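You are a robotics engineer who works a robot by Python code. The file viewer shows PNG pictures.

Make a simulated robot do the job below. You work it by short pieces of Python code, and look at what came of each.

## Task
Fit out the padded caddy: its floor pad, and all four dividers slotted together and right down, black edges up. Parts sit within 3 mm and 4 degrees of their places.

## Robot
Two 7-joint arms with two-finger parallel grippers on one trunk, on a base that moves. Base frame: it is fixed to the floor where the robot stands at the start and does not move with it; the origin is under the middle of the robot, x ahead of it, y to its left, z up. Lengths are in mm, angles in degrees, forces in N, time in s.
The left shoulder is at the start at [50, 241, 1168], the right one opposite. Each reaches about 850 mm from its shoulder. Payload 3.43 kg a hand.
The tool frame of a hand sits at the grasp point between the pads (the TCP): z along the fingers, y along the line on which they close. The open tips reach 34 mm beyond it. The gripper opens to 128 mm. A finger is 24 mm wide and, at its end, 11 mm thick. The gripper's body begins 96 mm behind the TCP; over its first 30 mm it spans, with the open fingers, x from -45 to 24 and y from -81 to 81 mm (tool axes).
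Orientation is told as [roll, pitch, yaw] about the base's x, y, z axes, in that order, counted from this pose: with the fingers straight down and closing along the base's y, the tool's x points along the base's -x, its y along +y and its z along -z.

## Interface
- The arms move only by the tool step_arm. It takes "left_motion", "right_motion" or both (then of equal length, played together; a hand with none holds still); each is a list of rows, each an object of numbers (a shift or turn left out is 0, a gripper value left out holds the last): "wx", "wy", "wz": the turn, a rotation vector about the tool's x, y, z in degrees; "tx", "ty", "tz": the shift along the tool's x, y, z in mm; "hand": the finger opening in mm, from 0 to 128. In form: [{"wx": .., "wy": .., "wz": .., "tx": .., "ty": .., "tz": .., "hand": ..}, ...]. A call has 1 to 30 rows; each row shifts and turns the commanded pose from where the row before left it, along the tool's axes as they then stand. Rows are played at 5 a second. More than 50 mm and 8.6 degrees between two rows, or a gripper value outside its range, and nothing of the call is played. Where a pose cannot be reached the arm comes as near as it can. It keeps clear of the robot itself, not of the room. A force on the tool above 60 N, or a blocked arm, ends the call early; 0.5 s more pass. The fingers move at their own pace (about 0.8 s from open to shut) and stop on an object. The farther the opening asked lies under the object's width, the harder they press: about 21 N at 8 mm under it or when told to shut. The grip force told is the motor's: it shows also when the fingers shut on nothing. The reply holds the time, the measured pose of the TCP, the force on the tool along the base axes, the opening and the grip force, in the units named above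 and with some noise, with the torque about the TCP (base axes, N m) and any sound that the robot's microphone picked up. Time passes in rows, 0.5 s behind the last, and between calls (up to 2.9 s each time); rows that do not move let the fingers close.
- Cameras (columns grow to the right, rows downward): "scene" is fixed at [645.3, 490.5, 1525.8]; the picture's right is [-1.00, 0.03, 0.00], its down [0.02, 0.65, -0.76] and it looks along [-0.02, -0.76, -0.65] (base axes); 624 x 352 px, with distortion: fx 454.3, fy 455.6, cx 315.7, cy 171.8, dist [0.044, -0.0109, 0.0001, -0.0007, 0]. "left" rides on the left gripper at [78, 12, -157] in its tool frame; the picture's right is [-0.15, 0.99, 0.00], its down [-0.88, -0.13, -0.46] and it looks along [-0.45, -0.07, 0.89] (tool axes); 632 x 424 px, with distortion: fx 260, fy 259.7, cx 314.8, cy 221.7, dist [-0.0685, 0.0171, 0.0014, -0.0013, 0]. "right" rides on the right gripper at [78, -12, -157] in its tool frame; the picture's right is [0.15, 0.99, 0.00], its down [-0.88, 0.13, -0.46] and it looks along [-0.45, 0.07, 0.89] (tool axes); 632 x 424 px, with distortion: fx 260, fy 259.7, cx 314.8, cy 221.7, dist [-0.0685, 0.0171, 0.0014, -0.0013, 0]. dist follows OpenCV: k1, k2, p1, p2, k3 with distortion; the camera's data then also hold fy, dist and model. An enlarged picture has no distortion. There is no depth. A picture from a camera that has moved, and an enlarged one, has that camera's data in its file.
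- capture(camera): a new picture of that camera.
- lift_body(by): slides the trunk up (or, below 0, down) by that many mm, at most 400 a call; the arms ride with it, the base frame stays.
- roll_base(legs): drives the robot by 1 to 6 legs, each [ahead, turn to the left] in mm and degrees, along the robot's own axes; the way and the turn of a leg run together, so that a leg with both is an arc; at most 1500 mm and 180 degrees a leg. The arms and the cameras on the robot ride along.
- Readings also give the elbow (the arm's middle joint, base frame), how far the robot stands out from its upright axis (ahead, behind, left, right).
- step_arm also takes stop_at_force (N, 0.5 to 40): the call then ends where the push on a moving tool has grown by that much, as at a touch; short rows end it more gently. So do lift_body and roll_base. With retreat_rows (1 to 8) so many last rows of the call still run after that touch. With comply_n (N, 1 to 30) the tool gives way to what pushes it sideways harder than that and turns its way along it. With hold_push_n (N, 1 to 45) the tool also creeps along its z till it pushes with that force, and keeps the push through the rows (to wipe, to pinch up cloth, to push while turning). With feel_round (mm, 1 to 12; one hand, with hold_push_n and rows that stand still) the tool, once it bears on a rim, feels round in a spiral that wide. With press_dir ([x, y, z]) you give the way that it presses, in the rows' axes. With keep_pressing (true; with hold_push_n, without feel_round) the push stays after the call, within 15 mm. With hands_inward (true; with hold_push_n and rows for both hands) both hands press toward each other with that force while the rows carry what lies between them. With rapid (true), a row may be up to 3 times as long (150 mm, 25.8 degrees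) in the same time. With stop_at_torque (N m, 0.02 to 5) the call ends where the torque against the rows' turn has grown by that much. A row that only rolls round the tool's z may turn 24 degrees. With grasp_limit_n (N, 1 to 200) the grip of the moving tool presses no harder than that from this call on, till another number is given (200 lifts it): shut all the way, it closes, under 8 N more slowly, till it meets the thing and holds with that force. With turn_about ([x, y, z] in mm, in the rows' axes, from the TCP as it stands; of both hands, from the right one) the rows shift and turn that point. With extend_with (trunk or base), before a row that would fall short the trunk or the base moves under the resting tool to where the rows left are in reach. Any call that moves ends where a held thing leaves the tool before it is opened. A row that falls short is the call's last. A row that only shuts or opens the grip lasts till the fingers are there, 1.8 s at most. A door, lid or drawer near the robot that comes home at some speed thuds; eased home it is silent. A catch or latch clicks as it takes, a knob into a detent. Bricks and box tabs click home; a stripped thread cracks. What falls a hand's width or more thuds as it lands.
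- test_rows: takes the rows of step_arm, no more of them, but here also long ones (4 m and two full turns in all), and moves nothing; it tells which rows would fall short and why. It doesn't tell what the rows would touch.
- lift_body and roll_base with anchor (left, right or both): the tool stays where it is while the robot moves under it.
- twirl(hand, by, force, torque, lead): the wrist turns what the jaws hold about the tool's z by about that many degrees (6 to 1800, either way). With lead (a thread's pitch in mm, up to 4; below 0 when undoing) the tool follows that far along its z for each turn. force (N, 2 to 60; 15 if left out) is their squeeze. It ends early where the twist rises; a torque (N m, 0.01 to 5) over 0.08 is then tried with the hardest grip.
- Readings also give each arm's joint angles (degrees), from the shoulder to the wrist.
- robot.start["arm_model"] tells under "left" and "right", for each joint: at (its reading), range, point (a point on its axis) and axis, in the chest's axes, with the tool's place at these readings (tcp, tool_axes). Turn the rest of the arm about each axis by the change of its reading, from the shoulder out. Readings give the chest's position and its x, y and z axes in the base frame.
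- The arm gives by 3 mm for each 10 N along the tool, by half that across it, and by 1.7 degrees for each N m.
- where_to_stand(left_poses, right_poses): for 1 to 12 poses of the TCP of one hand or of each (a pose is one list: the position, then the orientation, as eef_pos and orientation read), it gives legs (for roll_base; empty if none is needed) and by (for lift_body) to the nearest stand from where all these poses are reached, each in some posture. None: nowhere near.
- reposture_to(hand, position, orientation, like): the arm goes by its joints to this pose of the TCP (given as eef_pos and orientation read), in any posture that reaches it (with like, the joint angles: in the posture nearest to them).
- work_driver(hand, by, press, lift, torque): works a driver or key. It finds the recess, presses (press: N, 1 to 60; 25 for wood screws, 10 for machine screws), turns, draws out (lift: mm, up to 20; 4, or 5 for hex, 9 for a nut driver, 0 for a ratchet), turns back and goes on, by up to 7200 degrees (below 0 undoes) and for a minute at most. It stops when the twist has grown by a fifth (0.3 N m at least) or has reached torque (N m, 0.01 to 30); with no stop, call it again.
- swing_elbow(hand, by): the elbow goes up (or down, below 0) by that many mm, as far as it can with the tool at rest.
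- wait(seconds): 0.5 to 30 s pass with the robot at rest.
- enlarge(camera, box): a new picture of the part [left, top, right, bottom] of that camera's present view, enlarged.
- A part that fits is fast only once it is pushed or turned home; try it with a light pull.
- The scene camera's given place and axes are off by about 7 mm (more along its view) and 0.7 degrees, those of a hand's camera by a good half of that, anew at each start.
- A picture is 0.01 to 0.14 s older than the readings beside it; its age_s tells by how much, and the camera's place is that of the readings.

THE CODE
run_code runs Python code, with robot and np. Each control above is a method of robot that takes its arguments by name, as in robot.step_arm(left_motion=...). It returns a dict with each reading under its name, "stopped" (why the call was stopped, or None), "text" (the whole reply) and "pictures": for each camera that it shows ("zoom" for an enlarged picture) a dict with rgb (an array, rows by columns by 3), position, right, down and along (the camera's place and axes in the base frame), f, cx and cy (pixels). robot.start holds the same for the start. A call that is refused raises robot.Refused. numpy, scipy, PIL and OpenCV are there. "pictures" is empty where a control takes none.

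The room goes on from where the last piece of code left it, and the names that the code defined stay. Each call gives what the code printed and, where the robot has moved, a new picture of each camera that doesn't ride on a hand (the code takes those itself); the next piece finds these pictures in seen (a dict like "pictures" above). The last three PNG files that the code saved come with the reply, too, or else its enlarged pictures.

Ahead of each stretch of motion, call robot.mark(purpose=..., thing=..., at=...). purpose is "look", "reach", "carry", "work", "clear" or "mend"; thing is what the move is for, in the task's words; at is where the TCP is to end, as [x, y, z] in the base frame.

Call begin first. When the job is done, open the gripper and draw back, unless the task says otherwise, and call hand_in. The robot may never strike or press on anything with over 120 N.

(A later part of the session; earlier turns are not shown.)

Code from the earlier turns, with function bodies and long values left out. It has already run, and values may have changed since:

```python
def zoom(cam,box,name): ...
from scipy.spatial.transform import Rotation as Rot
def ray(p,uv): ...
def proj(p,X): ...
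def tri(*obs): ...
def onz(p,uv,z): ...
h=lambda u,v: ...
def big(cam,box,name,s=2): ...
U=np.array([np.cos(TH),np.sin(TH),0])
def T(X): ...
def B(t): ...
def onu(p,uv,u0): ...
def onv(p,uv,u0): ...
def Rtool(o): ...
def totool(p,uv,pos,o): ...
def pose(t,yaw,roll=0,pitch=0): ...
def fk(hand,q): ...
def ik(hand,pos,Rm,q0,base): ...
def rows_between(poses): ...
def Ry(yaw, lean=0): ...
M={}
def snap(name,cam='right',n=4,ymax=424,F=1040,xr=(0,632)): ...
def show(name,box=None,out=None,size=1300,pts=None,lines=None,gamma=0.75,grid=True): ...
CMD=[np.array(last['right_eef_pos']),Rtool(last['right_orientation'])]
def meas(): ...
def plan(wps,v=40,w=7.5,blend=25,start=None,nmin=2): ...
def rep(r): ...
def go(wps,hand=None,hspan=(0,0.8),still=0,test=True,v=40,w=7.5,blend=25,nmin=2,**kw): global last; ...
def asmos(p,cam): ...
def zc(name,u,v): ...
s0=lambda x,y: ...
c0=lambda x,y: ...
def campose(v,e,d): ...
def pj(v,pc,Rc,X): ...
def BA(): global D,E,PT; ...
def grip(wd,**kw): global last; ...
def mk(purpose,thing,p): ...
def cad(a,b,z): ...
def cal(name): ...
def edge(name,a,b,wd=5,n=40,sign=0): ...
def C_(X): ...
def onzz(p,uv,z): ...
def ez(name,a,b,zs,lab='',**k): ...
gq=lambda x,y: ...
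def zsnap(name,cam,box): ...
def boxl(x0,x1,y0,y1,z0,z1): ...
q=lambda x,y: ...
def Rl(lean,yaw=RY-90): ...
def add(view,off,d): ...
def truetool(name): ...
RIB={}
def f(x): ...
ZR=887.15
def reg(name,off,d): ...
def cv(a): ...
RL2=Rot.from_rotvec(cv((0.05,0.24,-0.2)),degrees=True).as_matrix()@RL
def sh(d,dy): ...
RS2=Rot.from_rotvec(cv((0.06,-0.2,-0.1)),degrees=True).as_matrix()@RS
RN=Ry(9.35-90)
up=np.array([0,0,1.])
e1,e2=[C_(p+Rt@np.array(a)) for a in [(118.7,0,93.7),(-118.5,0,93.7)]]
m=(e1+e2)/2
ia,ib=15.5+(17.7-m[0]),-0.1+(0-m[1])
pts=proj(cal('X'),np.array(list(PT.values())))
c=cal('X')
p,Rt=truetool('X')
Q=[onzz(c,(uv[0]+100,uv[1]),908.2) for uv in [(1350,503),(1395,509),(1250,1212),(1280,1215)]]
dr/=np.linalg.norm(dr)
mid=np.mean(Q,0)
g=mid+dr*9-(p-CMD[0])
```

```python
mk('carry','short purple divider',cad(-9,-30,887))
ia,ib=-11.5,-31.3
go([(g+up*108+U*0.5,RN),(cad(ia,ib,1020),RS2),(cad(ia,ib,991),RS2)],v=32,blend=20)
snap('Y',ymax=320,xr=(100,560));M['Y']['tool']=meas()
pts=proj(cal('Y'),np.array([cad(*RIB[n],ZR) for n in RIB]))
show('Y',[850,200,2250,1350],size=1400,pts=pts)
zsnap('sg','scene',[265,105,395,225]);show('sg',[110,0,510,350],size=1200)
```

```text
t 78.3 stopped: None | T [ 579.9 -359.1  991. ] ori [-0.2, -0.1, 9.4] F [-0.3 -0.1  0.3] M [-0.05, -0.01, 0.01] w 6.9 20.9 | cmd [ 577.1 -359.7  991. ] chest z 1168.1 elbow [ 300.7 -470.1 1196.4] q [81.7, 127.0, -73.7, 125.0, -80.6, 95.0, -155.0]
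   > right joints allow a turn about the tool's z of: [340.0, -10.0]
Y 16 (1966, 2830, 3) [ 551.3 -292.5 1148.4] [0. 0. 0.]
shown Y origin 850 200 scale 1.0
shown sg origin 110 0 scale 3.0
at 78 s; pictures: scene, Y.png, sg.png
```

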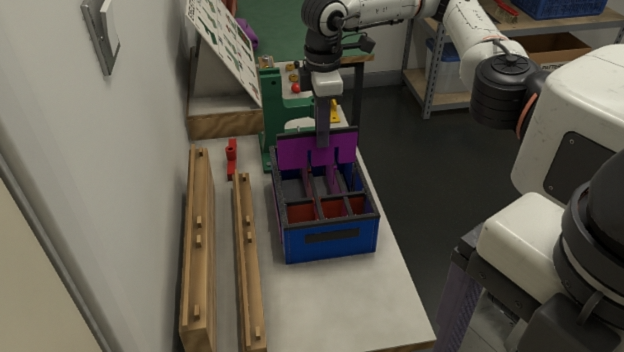

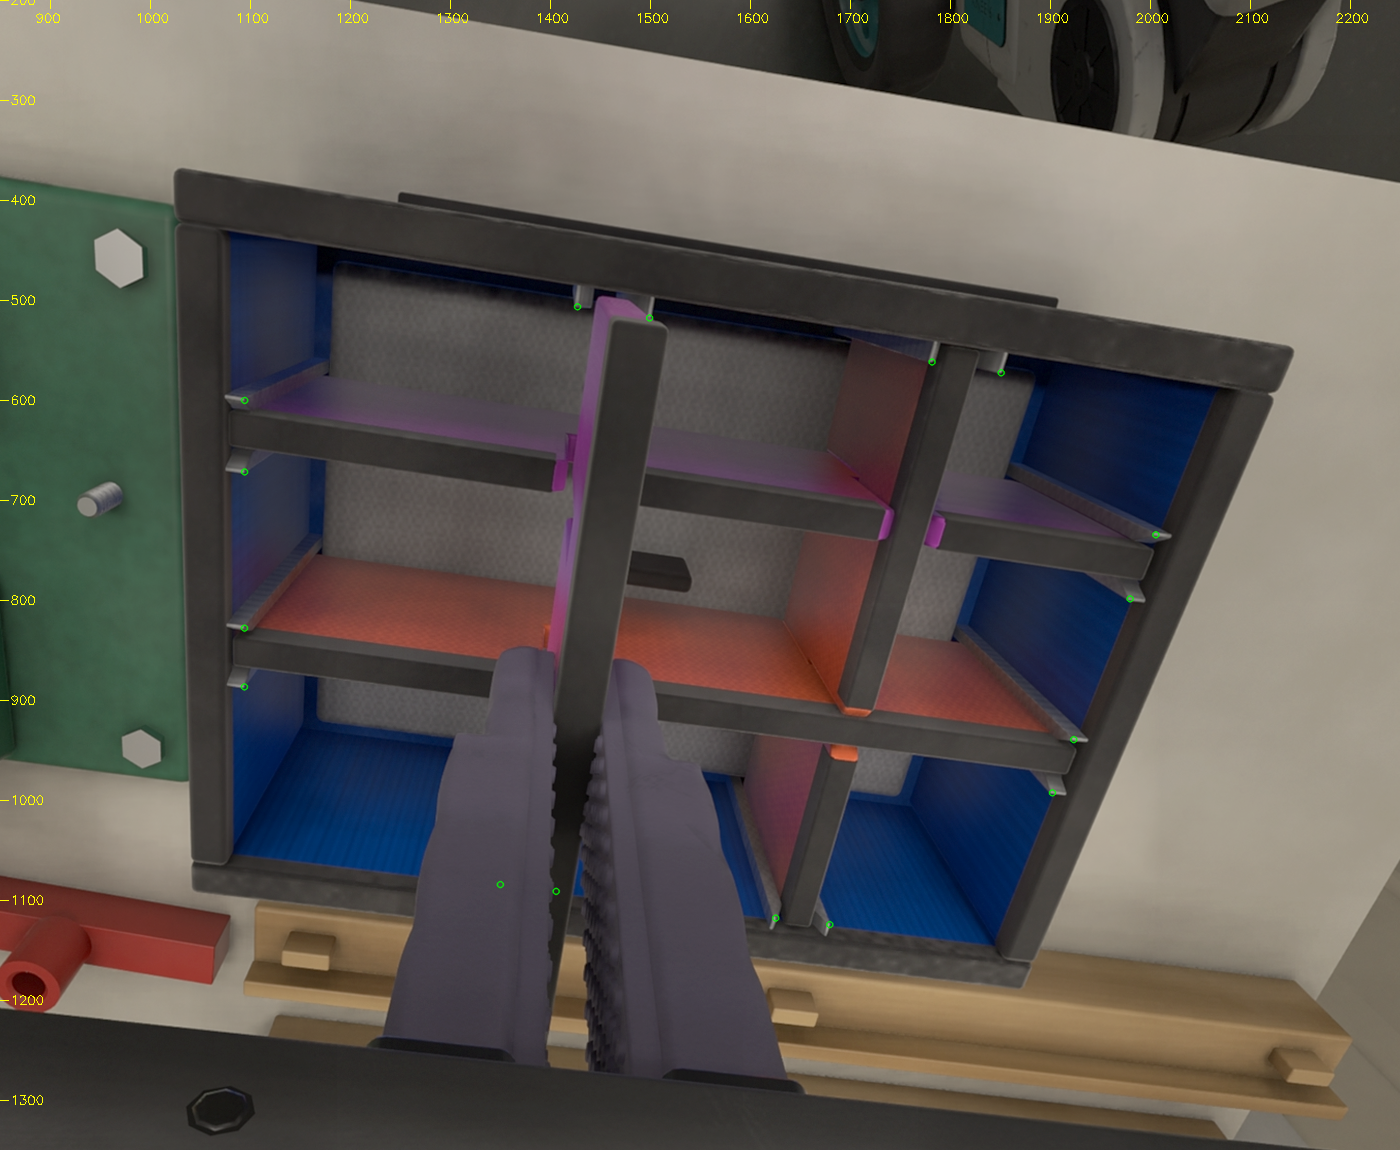

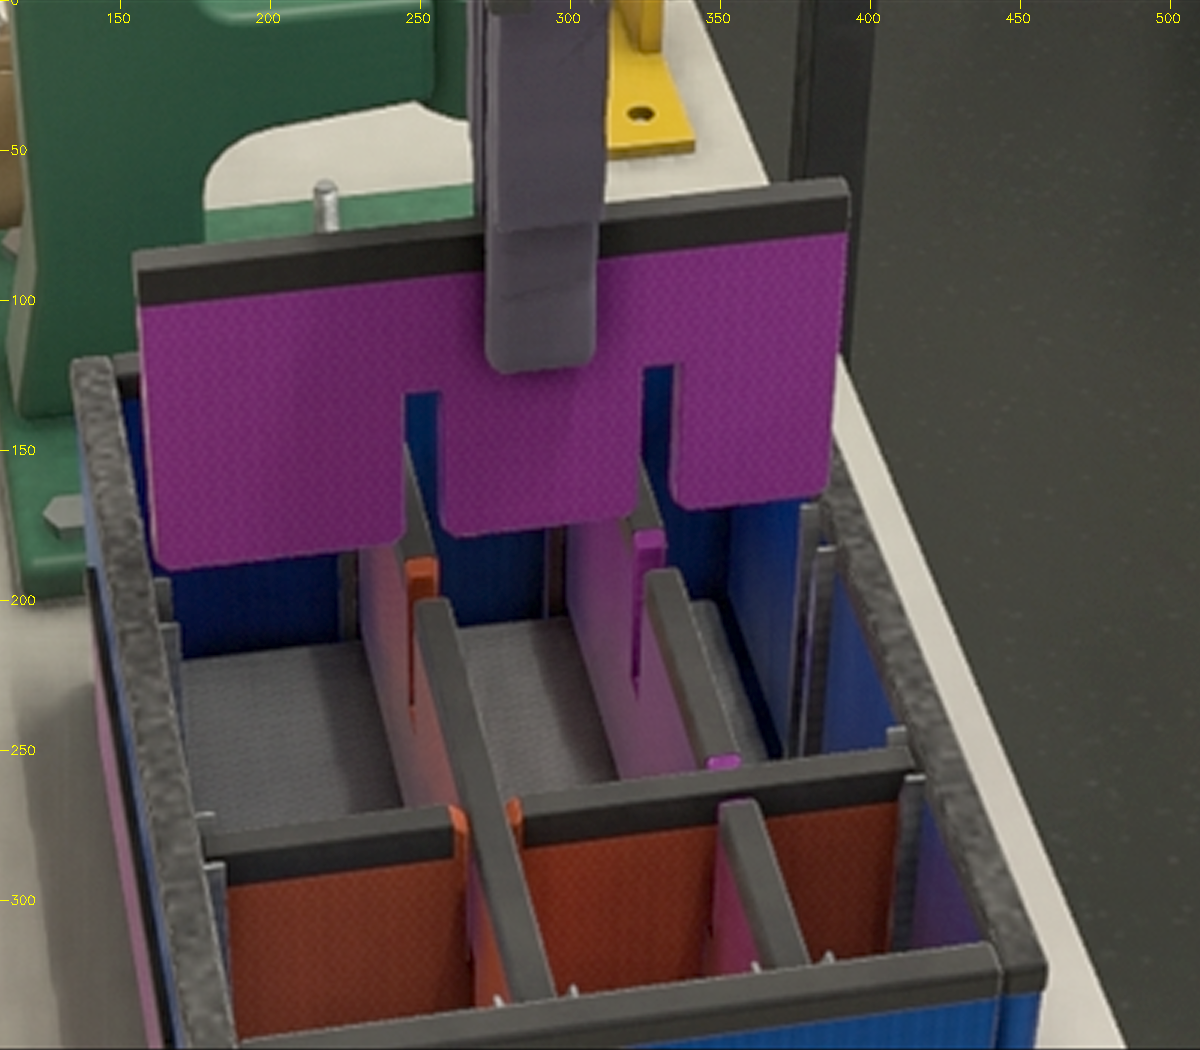

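```python
p,Rt=reg('Y',850,sh(dict(N1=(576,305),N3=(932,361),N4=(1001,372),E1=(244,400),E2=(244,471),E3=(244,627),E4=(244,686),W1=(1156,535),W2=(1130,599),W3=(1074,739),W4=(1053,793),F3=(776,918),F4=(829,924)),200))
e1,e2=[C_(p+Rt@np.array(a)) for a in [(74.8,-0.1,92.3),(-92.3,-0.1,92.3)]];print(e1,e2)
c=cal('Y')
print('L1',[C_(onzz(c,(x+850,y+200),884.5)) for x,y in [(231,446),(553,491),(878,539),(1144,579)]])
print('L2',[C_(onzz(c,(x+850,y+200),884.5)) for x,y in [(234,665),(1068,773)]])
m=(e1+e2)/2;da,db=-0.4-m[0],-30.2-m[1];print(da,db)
assert abs(da)<2.2 and abs(db)<2 and abs(e1[1]-e2[1])<1.5
ia+=da;ib+=db
go([(cad(ia,ib,985),RS2),(cad(ia,ib,883),RS2)],v=5,blend=3,stop_at_force=6,still=2)
snap('Y2',ymax=320,xr=(100,632));M['Y2']['tool']=meas()
pts=proj(cal('Y2'),np.array([cad(*RIB[n],ZR) for n in RIB]))
show('Y2',[700,200,2700,1400],size=2000,pts=pts)
zsnap('sg','scene',[265,125,395,245]);show('sg',[110,0,510,350],size=1200)
```

```text
reg [ 0.1   0.16 -0.18 -0.03 -0.    0.01] rms 0.44 tool in caddy [ -8.68 -30.15 991.03] cmd [-11.5 -31.3 991. ] rot err [-0.22  0.13  0.09]
[-83.37 -30.49 898.65] [ 83.73 -30.52 898.84]
L1 [array([ -36.58, -119.08,  884.5 ]), array([-37.  , -38.32, 884.5 ]), array([-36.79,  46.37, 884.5 ]), array([-36.43, 118.26, 884.5 ])]
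L2 [array([  21.75, -118.53,  884.5 ]), array([ 20.95, 118.92, 884.5 ])]
-0.5799999999999997 0.3049999999999997
t 83.8 stopped: stopped in row 25 (right hand): the force on the tool changed by as much as was asked; the commanded pose now lies on the row's line, as far along as the tool got | T [ 577.1 -358.4  887. ] ori [-0.2, -0.2, 9.3] F [-0.1  0.   0.5] M [0.0, -0.07, 0.04] w 6.9 21.4 | cmd [ 576.5 -359.4  883. ] chest z 1166.4 elbow [ 309.2 -471.8 1192.1] q [80.4, 125.7, -94.6, 125.8, -93.0, 76.6, -153.8]
   > right joints allow a turn about the tool's z of: [320.0, -10.0]
   > stopped in row 25 (right hand): the force on the tool changed by as much as was asked; the commanded pose now lies on the row's line, as far along as the tool got
Y2 16 (1966, 2830, 3) [ 549.8 -293.1 1043.5] [0. 0. 0.]
shown Y2 origin 700 200 scale 1.0
shown sg origin 110 0 scale 3.0
at 84 s; pictures: scene, Y2.png, sg.png
```

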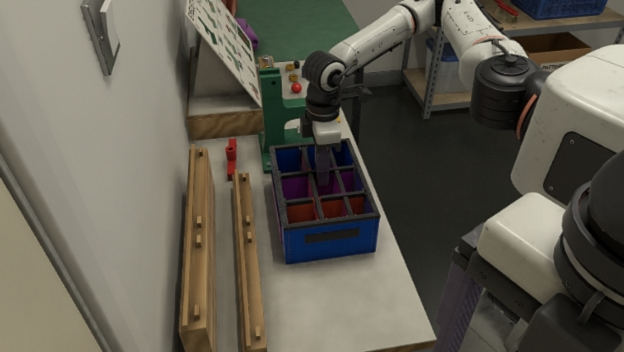

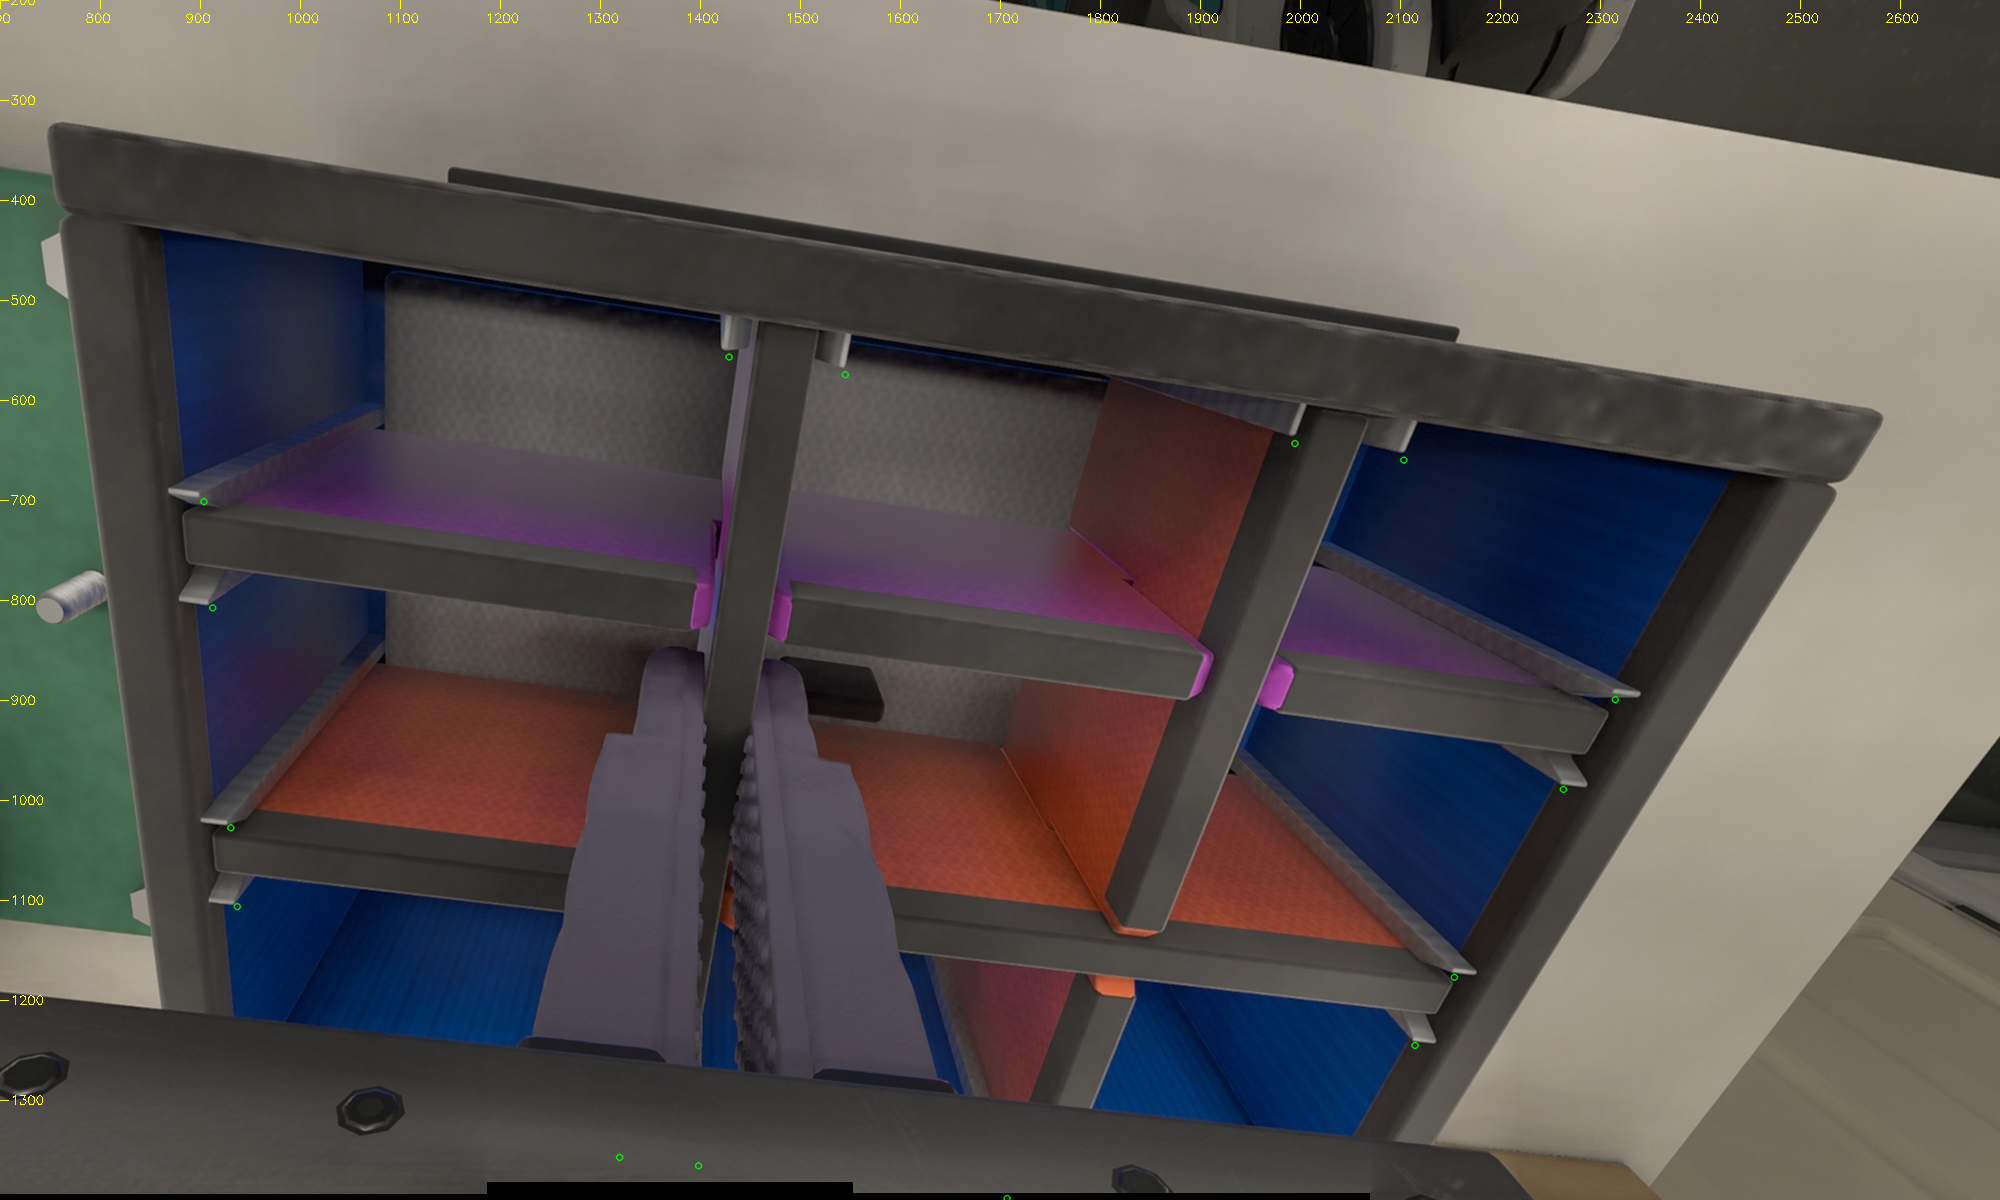

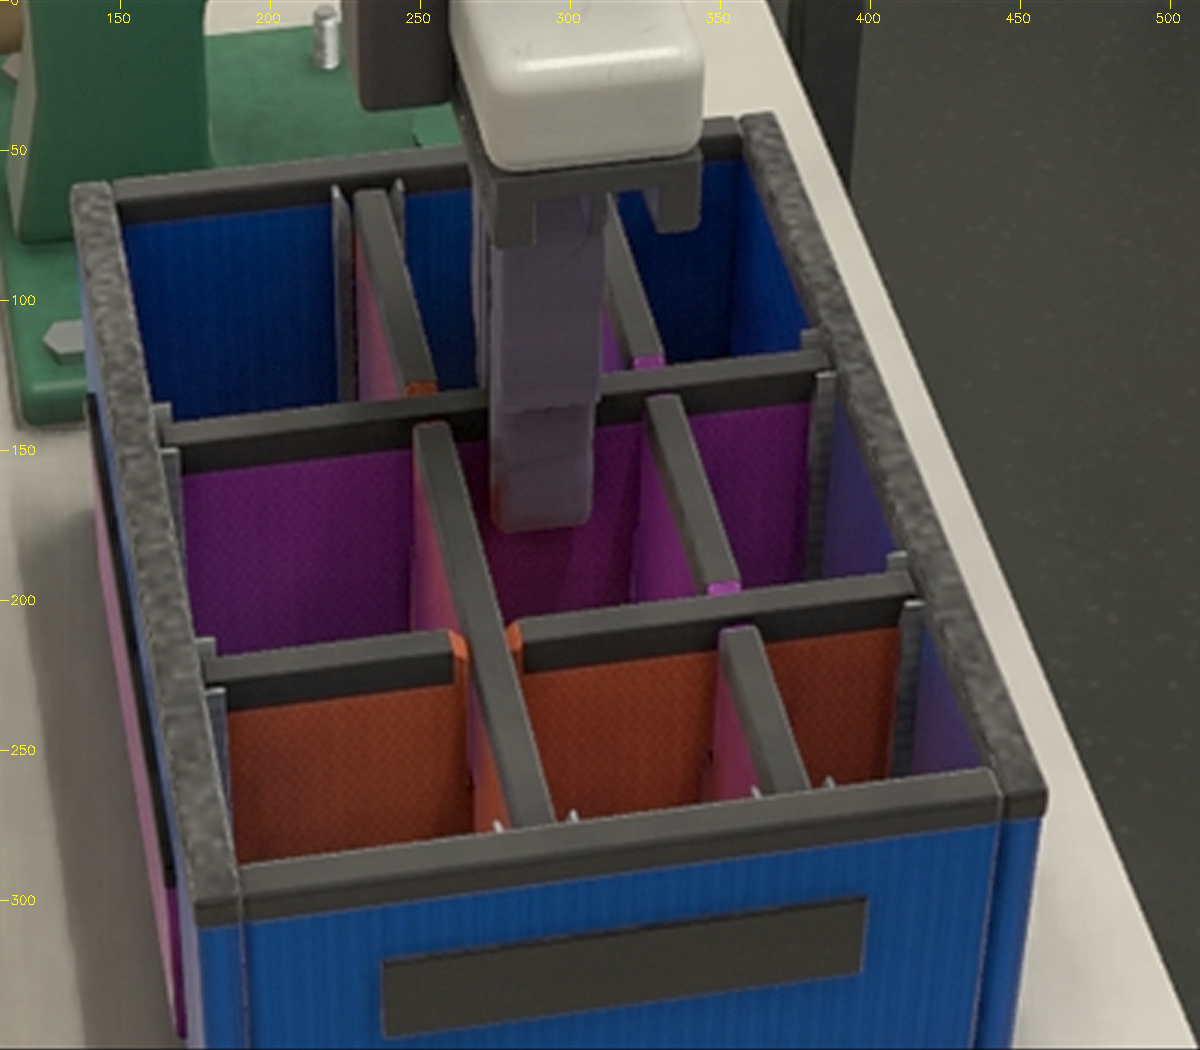

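```python
CMD[0]=cad(ia,ib,887)
end=cad(-10,140,1060)
mk('clear','short purple divider',end)
grip(26)
go([(cad(ia,ib,975),RS2),(end,RS2)],hand=40,hspan=(0.4,1),v=36,blend=30)
snap('Z',ymax=320,xr=(0,450));M['Z']['tool']=meas()
show('Z',[500,300,1600,1100],size=1650)
zsnap('sg','scene',[265,130,395,270]);show('sg',[130,0,490,350],size=1080)
```

```text
t 84.5 stopped: None | T [ 577.  -358.4  887. ] ori [-0.2, -0.2, 9.3] F [-0.1  0.1 -0.1] M [-0.04, -0.01, 0.01] w 25.9 0.0 | cmd [ 576.5 -359.4  887. ] chest z 1166.4 elbow [ 309.9 -471.  1190.3] q [80.4, 125.7, -94.6, 125.9, -93.0, 76.6, -153.8]
   > right_mean force: [0.25, 0.19, -0.25]
   > right joints allow a turn about the tool's z of: [320.0, -10.0]
t 86.9 stopped: None | T [ 577.  -186.4 1056.8] ori [-0.3, -0.1, 9.3] F [-0.2  1.1  0.5] M [0.03, -0.03, -0.01] w 40.1 0.1 | cmd [ 575.9 -188.4 1060. ] chest z 1167.6 elbow [ 471.8 -442.4 1183.6] q [80.6, 94.2, -50.3, 134.4, -67.5, 110.9, -109.6]
   > right joints allow a turn about the tool's z of: [280.0, -60.0]
Z 16 (1966, 2830, 3) [ 523.4 -121.4 1216.6] [0. 0. 0.]
shown Z origin 500 300 scale 1.5
shown sg origin 130 0 scale 3.0
at 87 s; pictures: scene, Z.png, sg.png
```

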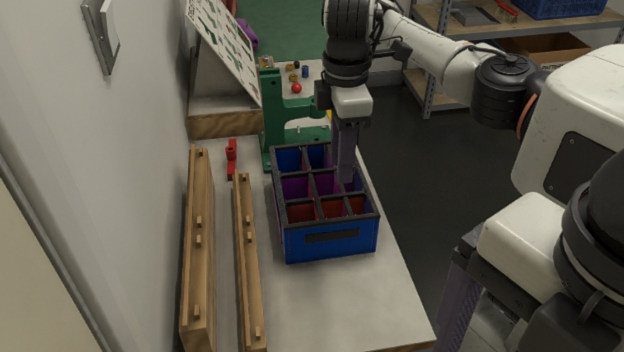

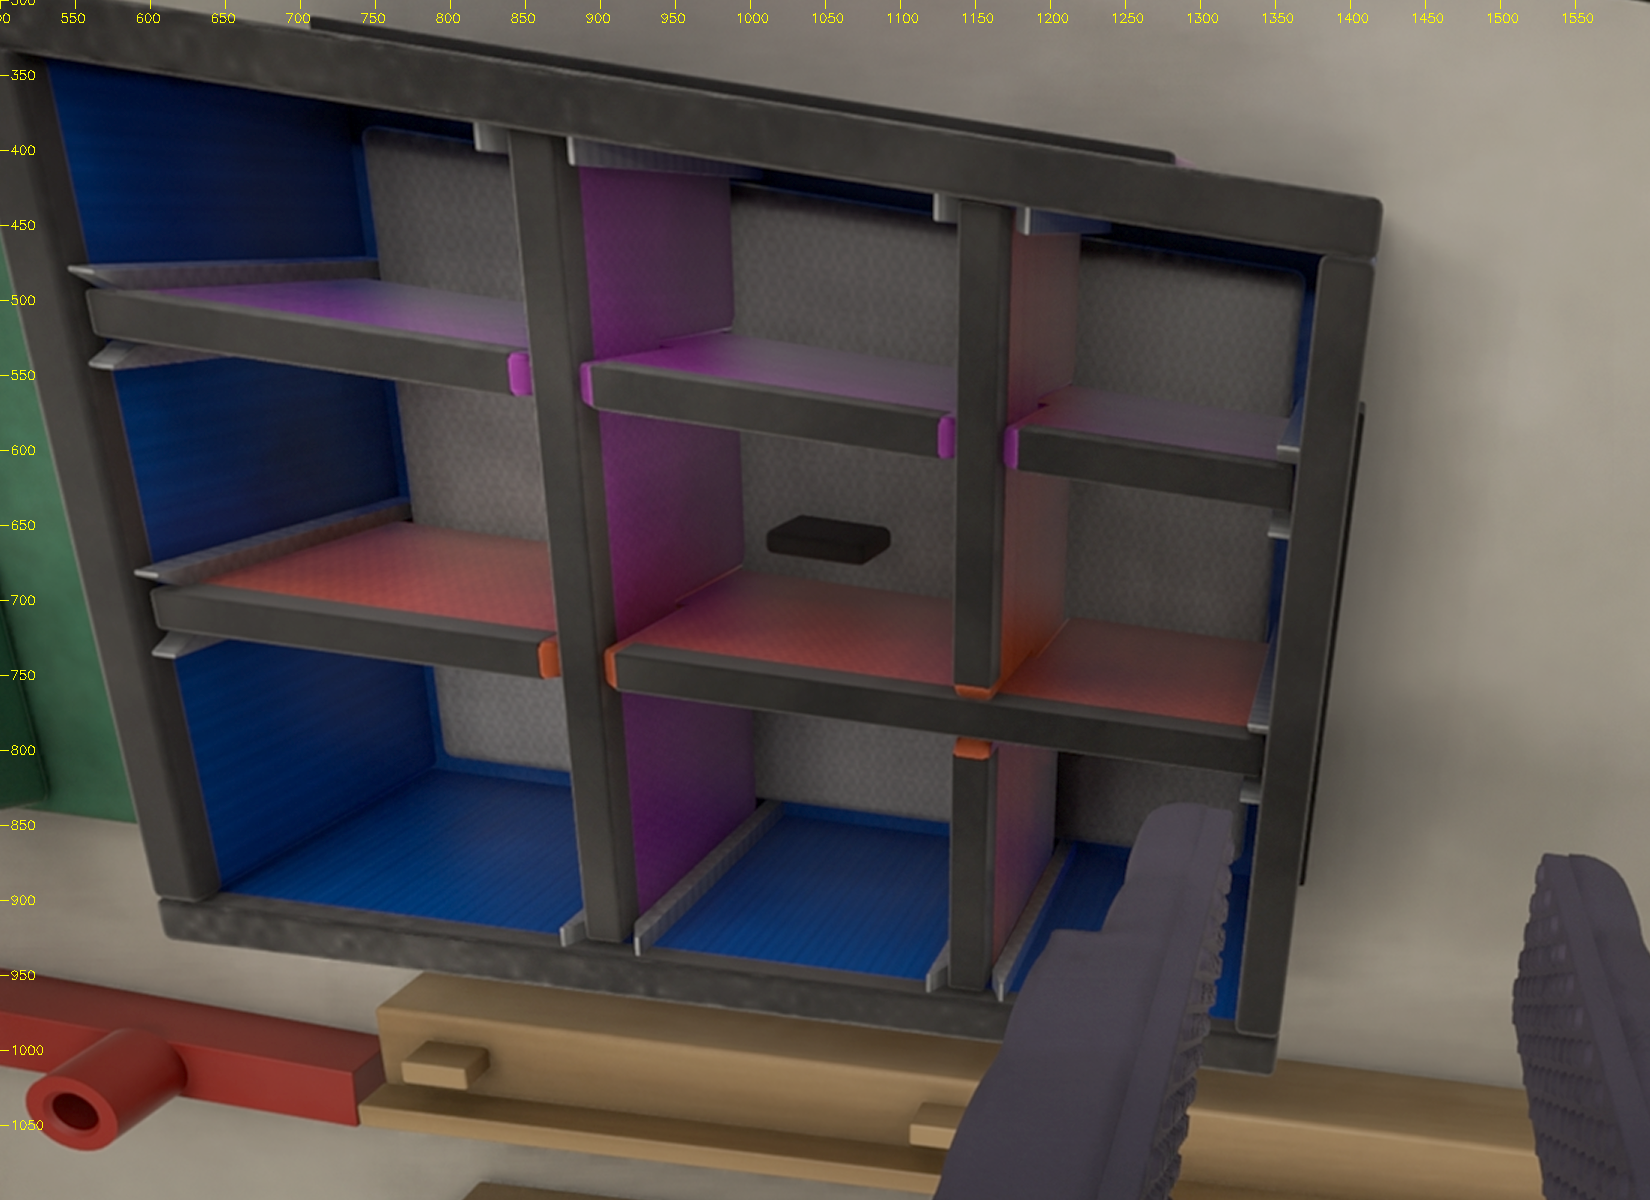

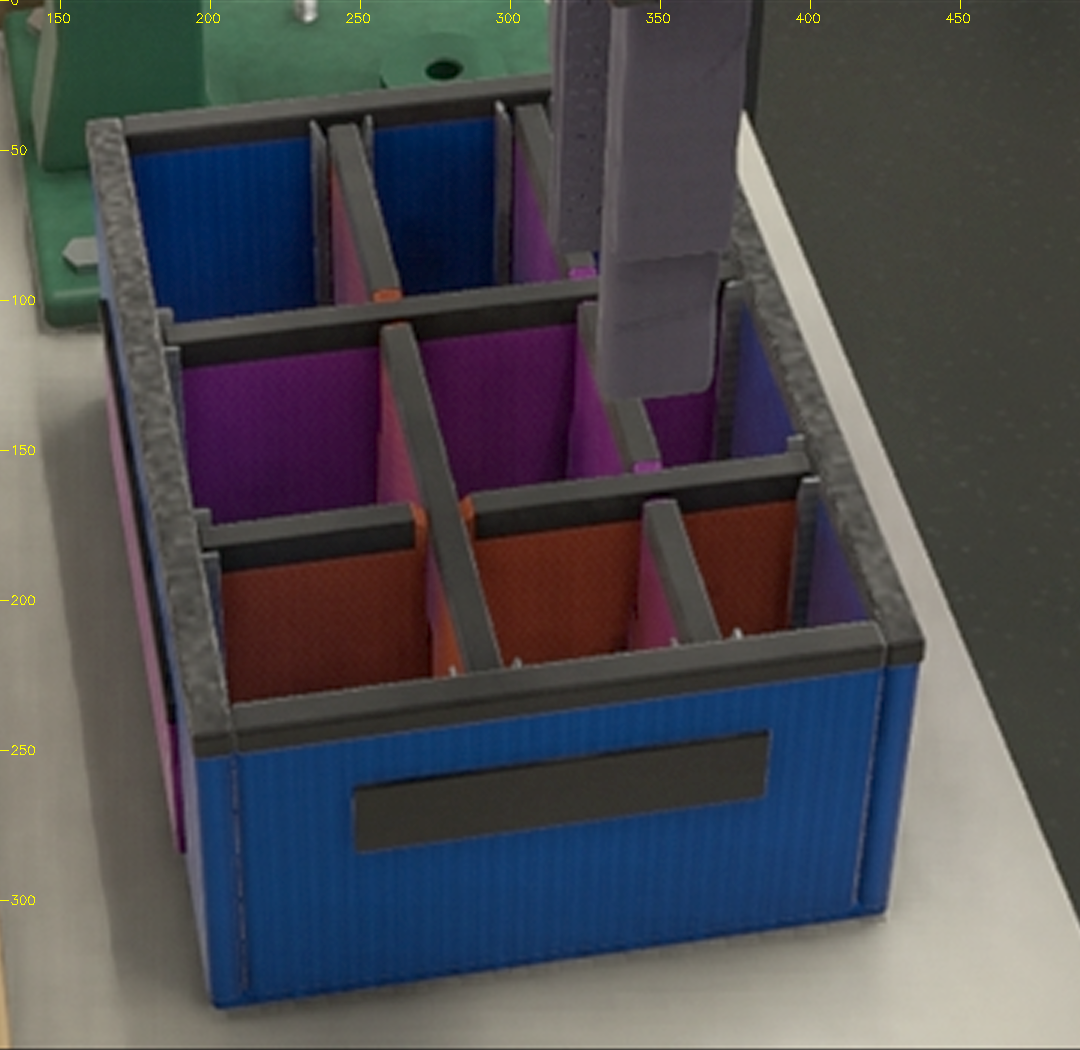

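```python
zq=lambda x,y:(500+x/1.5,300+y/1.5)
reg('Z',0,{k:zq(*v) for k,v in dict(N1=(477,149),N2=(572,163),N3=(936,218),N4=(1026,232),E1=(91,272),E2=(113,366),E3=(157,575),E4=(174,656),W1=(1278,447),W2=(1269,533),W3=(1249,726),W4=(1241,799),F1=(563,930),F2=(637,938),F3=(928,976),F4=(1001,984)).items()})
sq=lambda x,y:(130+x/3,y/3)
cz,cs=cal('Z'),cal('sg')
for n,a,b in [('L1 E end',(90,311),(528,105)),('L1 at S1 (W side)',(1018,446),(659,501)),('L2 E end',(154,607),(342,126)),('L2 at S2 (W side)',(617,667),(396,324)),('S1 at L2 (F side)',(972,758),(411,511)),('S1 at L2 (N side)',(975,686),(474,501)),('S2 F end',(606,941),(167,331))]:
    X,e=tri((cz,zq(*a)),(cs,sq(*b)));print(n,C_(X),e)
for n,a in [('L1',[(90,311),(1290,487)]),('L2',[(154,607),(1260,757)]),('S1',[(981,205),(968,989)]),('S2',[(532,135),(606,941)])]:print(n,[C_(onzz(cz,zq(*q),884.5)) for q in a])
print('pad corners',[C_(onzz(cz,zq(*q),794.3)) for q in [(361,124),(1307,272),(444,757)]])
```

```text
reg [ 0.65 -0.56  0.02 -0.02 -0.02 -0.02] rms 0.42 tool in caddy [  -8.    141.73 1058.28] cmd [ -10.  140. 1060.] rot err [-0.32  0.1  -0.09]
L1 E end [ -40.81 -118.57  885.7 ] [0.3, 0.3]
L1 at S1 (W side) [-40.59  62.63 885.5 ] [0.6, 0.6]
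L2 E end [  17.42 -119.5   884.5 ] [0.4, 0.4]
L2 at S2 (W side) [ 16.84 -22.1  885.7 ] [0.9, 0.9]
S1 at L2 (F side) [ 26.33  54.79 885.7 ] [0.5, 0.5]
S1 at L2 (N side) [  9.33  55.58 887.4 ] [0.3, 0.3]
S2 F end [ 82.29 -28.99 887.2 ] [0.6, 0.6]
L1 [array([ -40.93, -119.13,  884.5 ]), array([-40.71, 118.36, 884.5 ])]
L2 [array([  17.12, -119.08,  884.5 ]), array([ 17.11, 118.25, 884.5 ])]
S1 [array([-83.57,  54.21, 884.5 ]), array([ 83.84,  55.08, 884.5 ])]
S2 [array([-83.69, -29.57, 884.5 ]), array([ 83.2 , -29.85, 884.5 ])]
pad corners [array([ -78.6 , -112.82,  794.3 ]), array([-78.03, 113.43, 794.3 ]), array([  78.24, -113.76,  794.3 ])]
at 87 s; pictures: none, as the robot has not moved
```

Request:
hand_in()

```text
Handed in.
```

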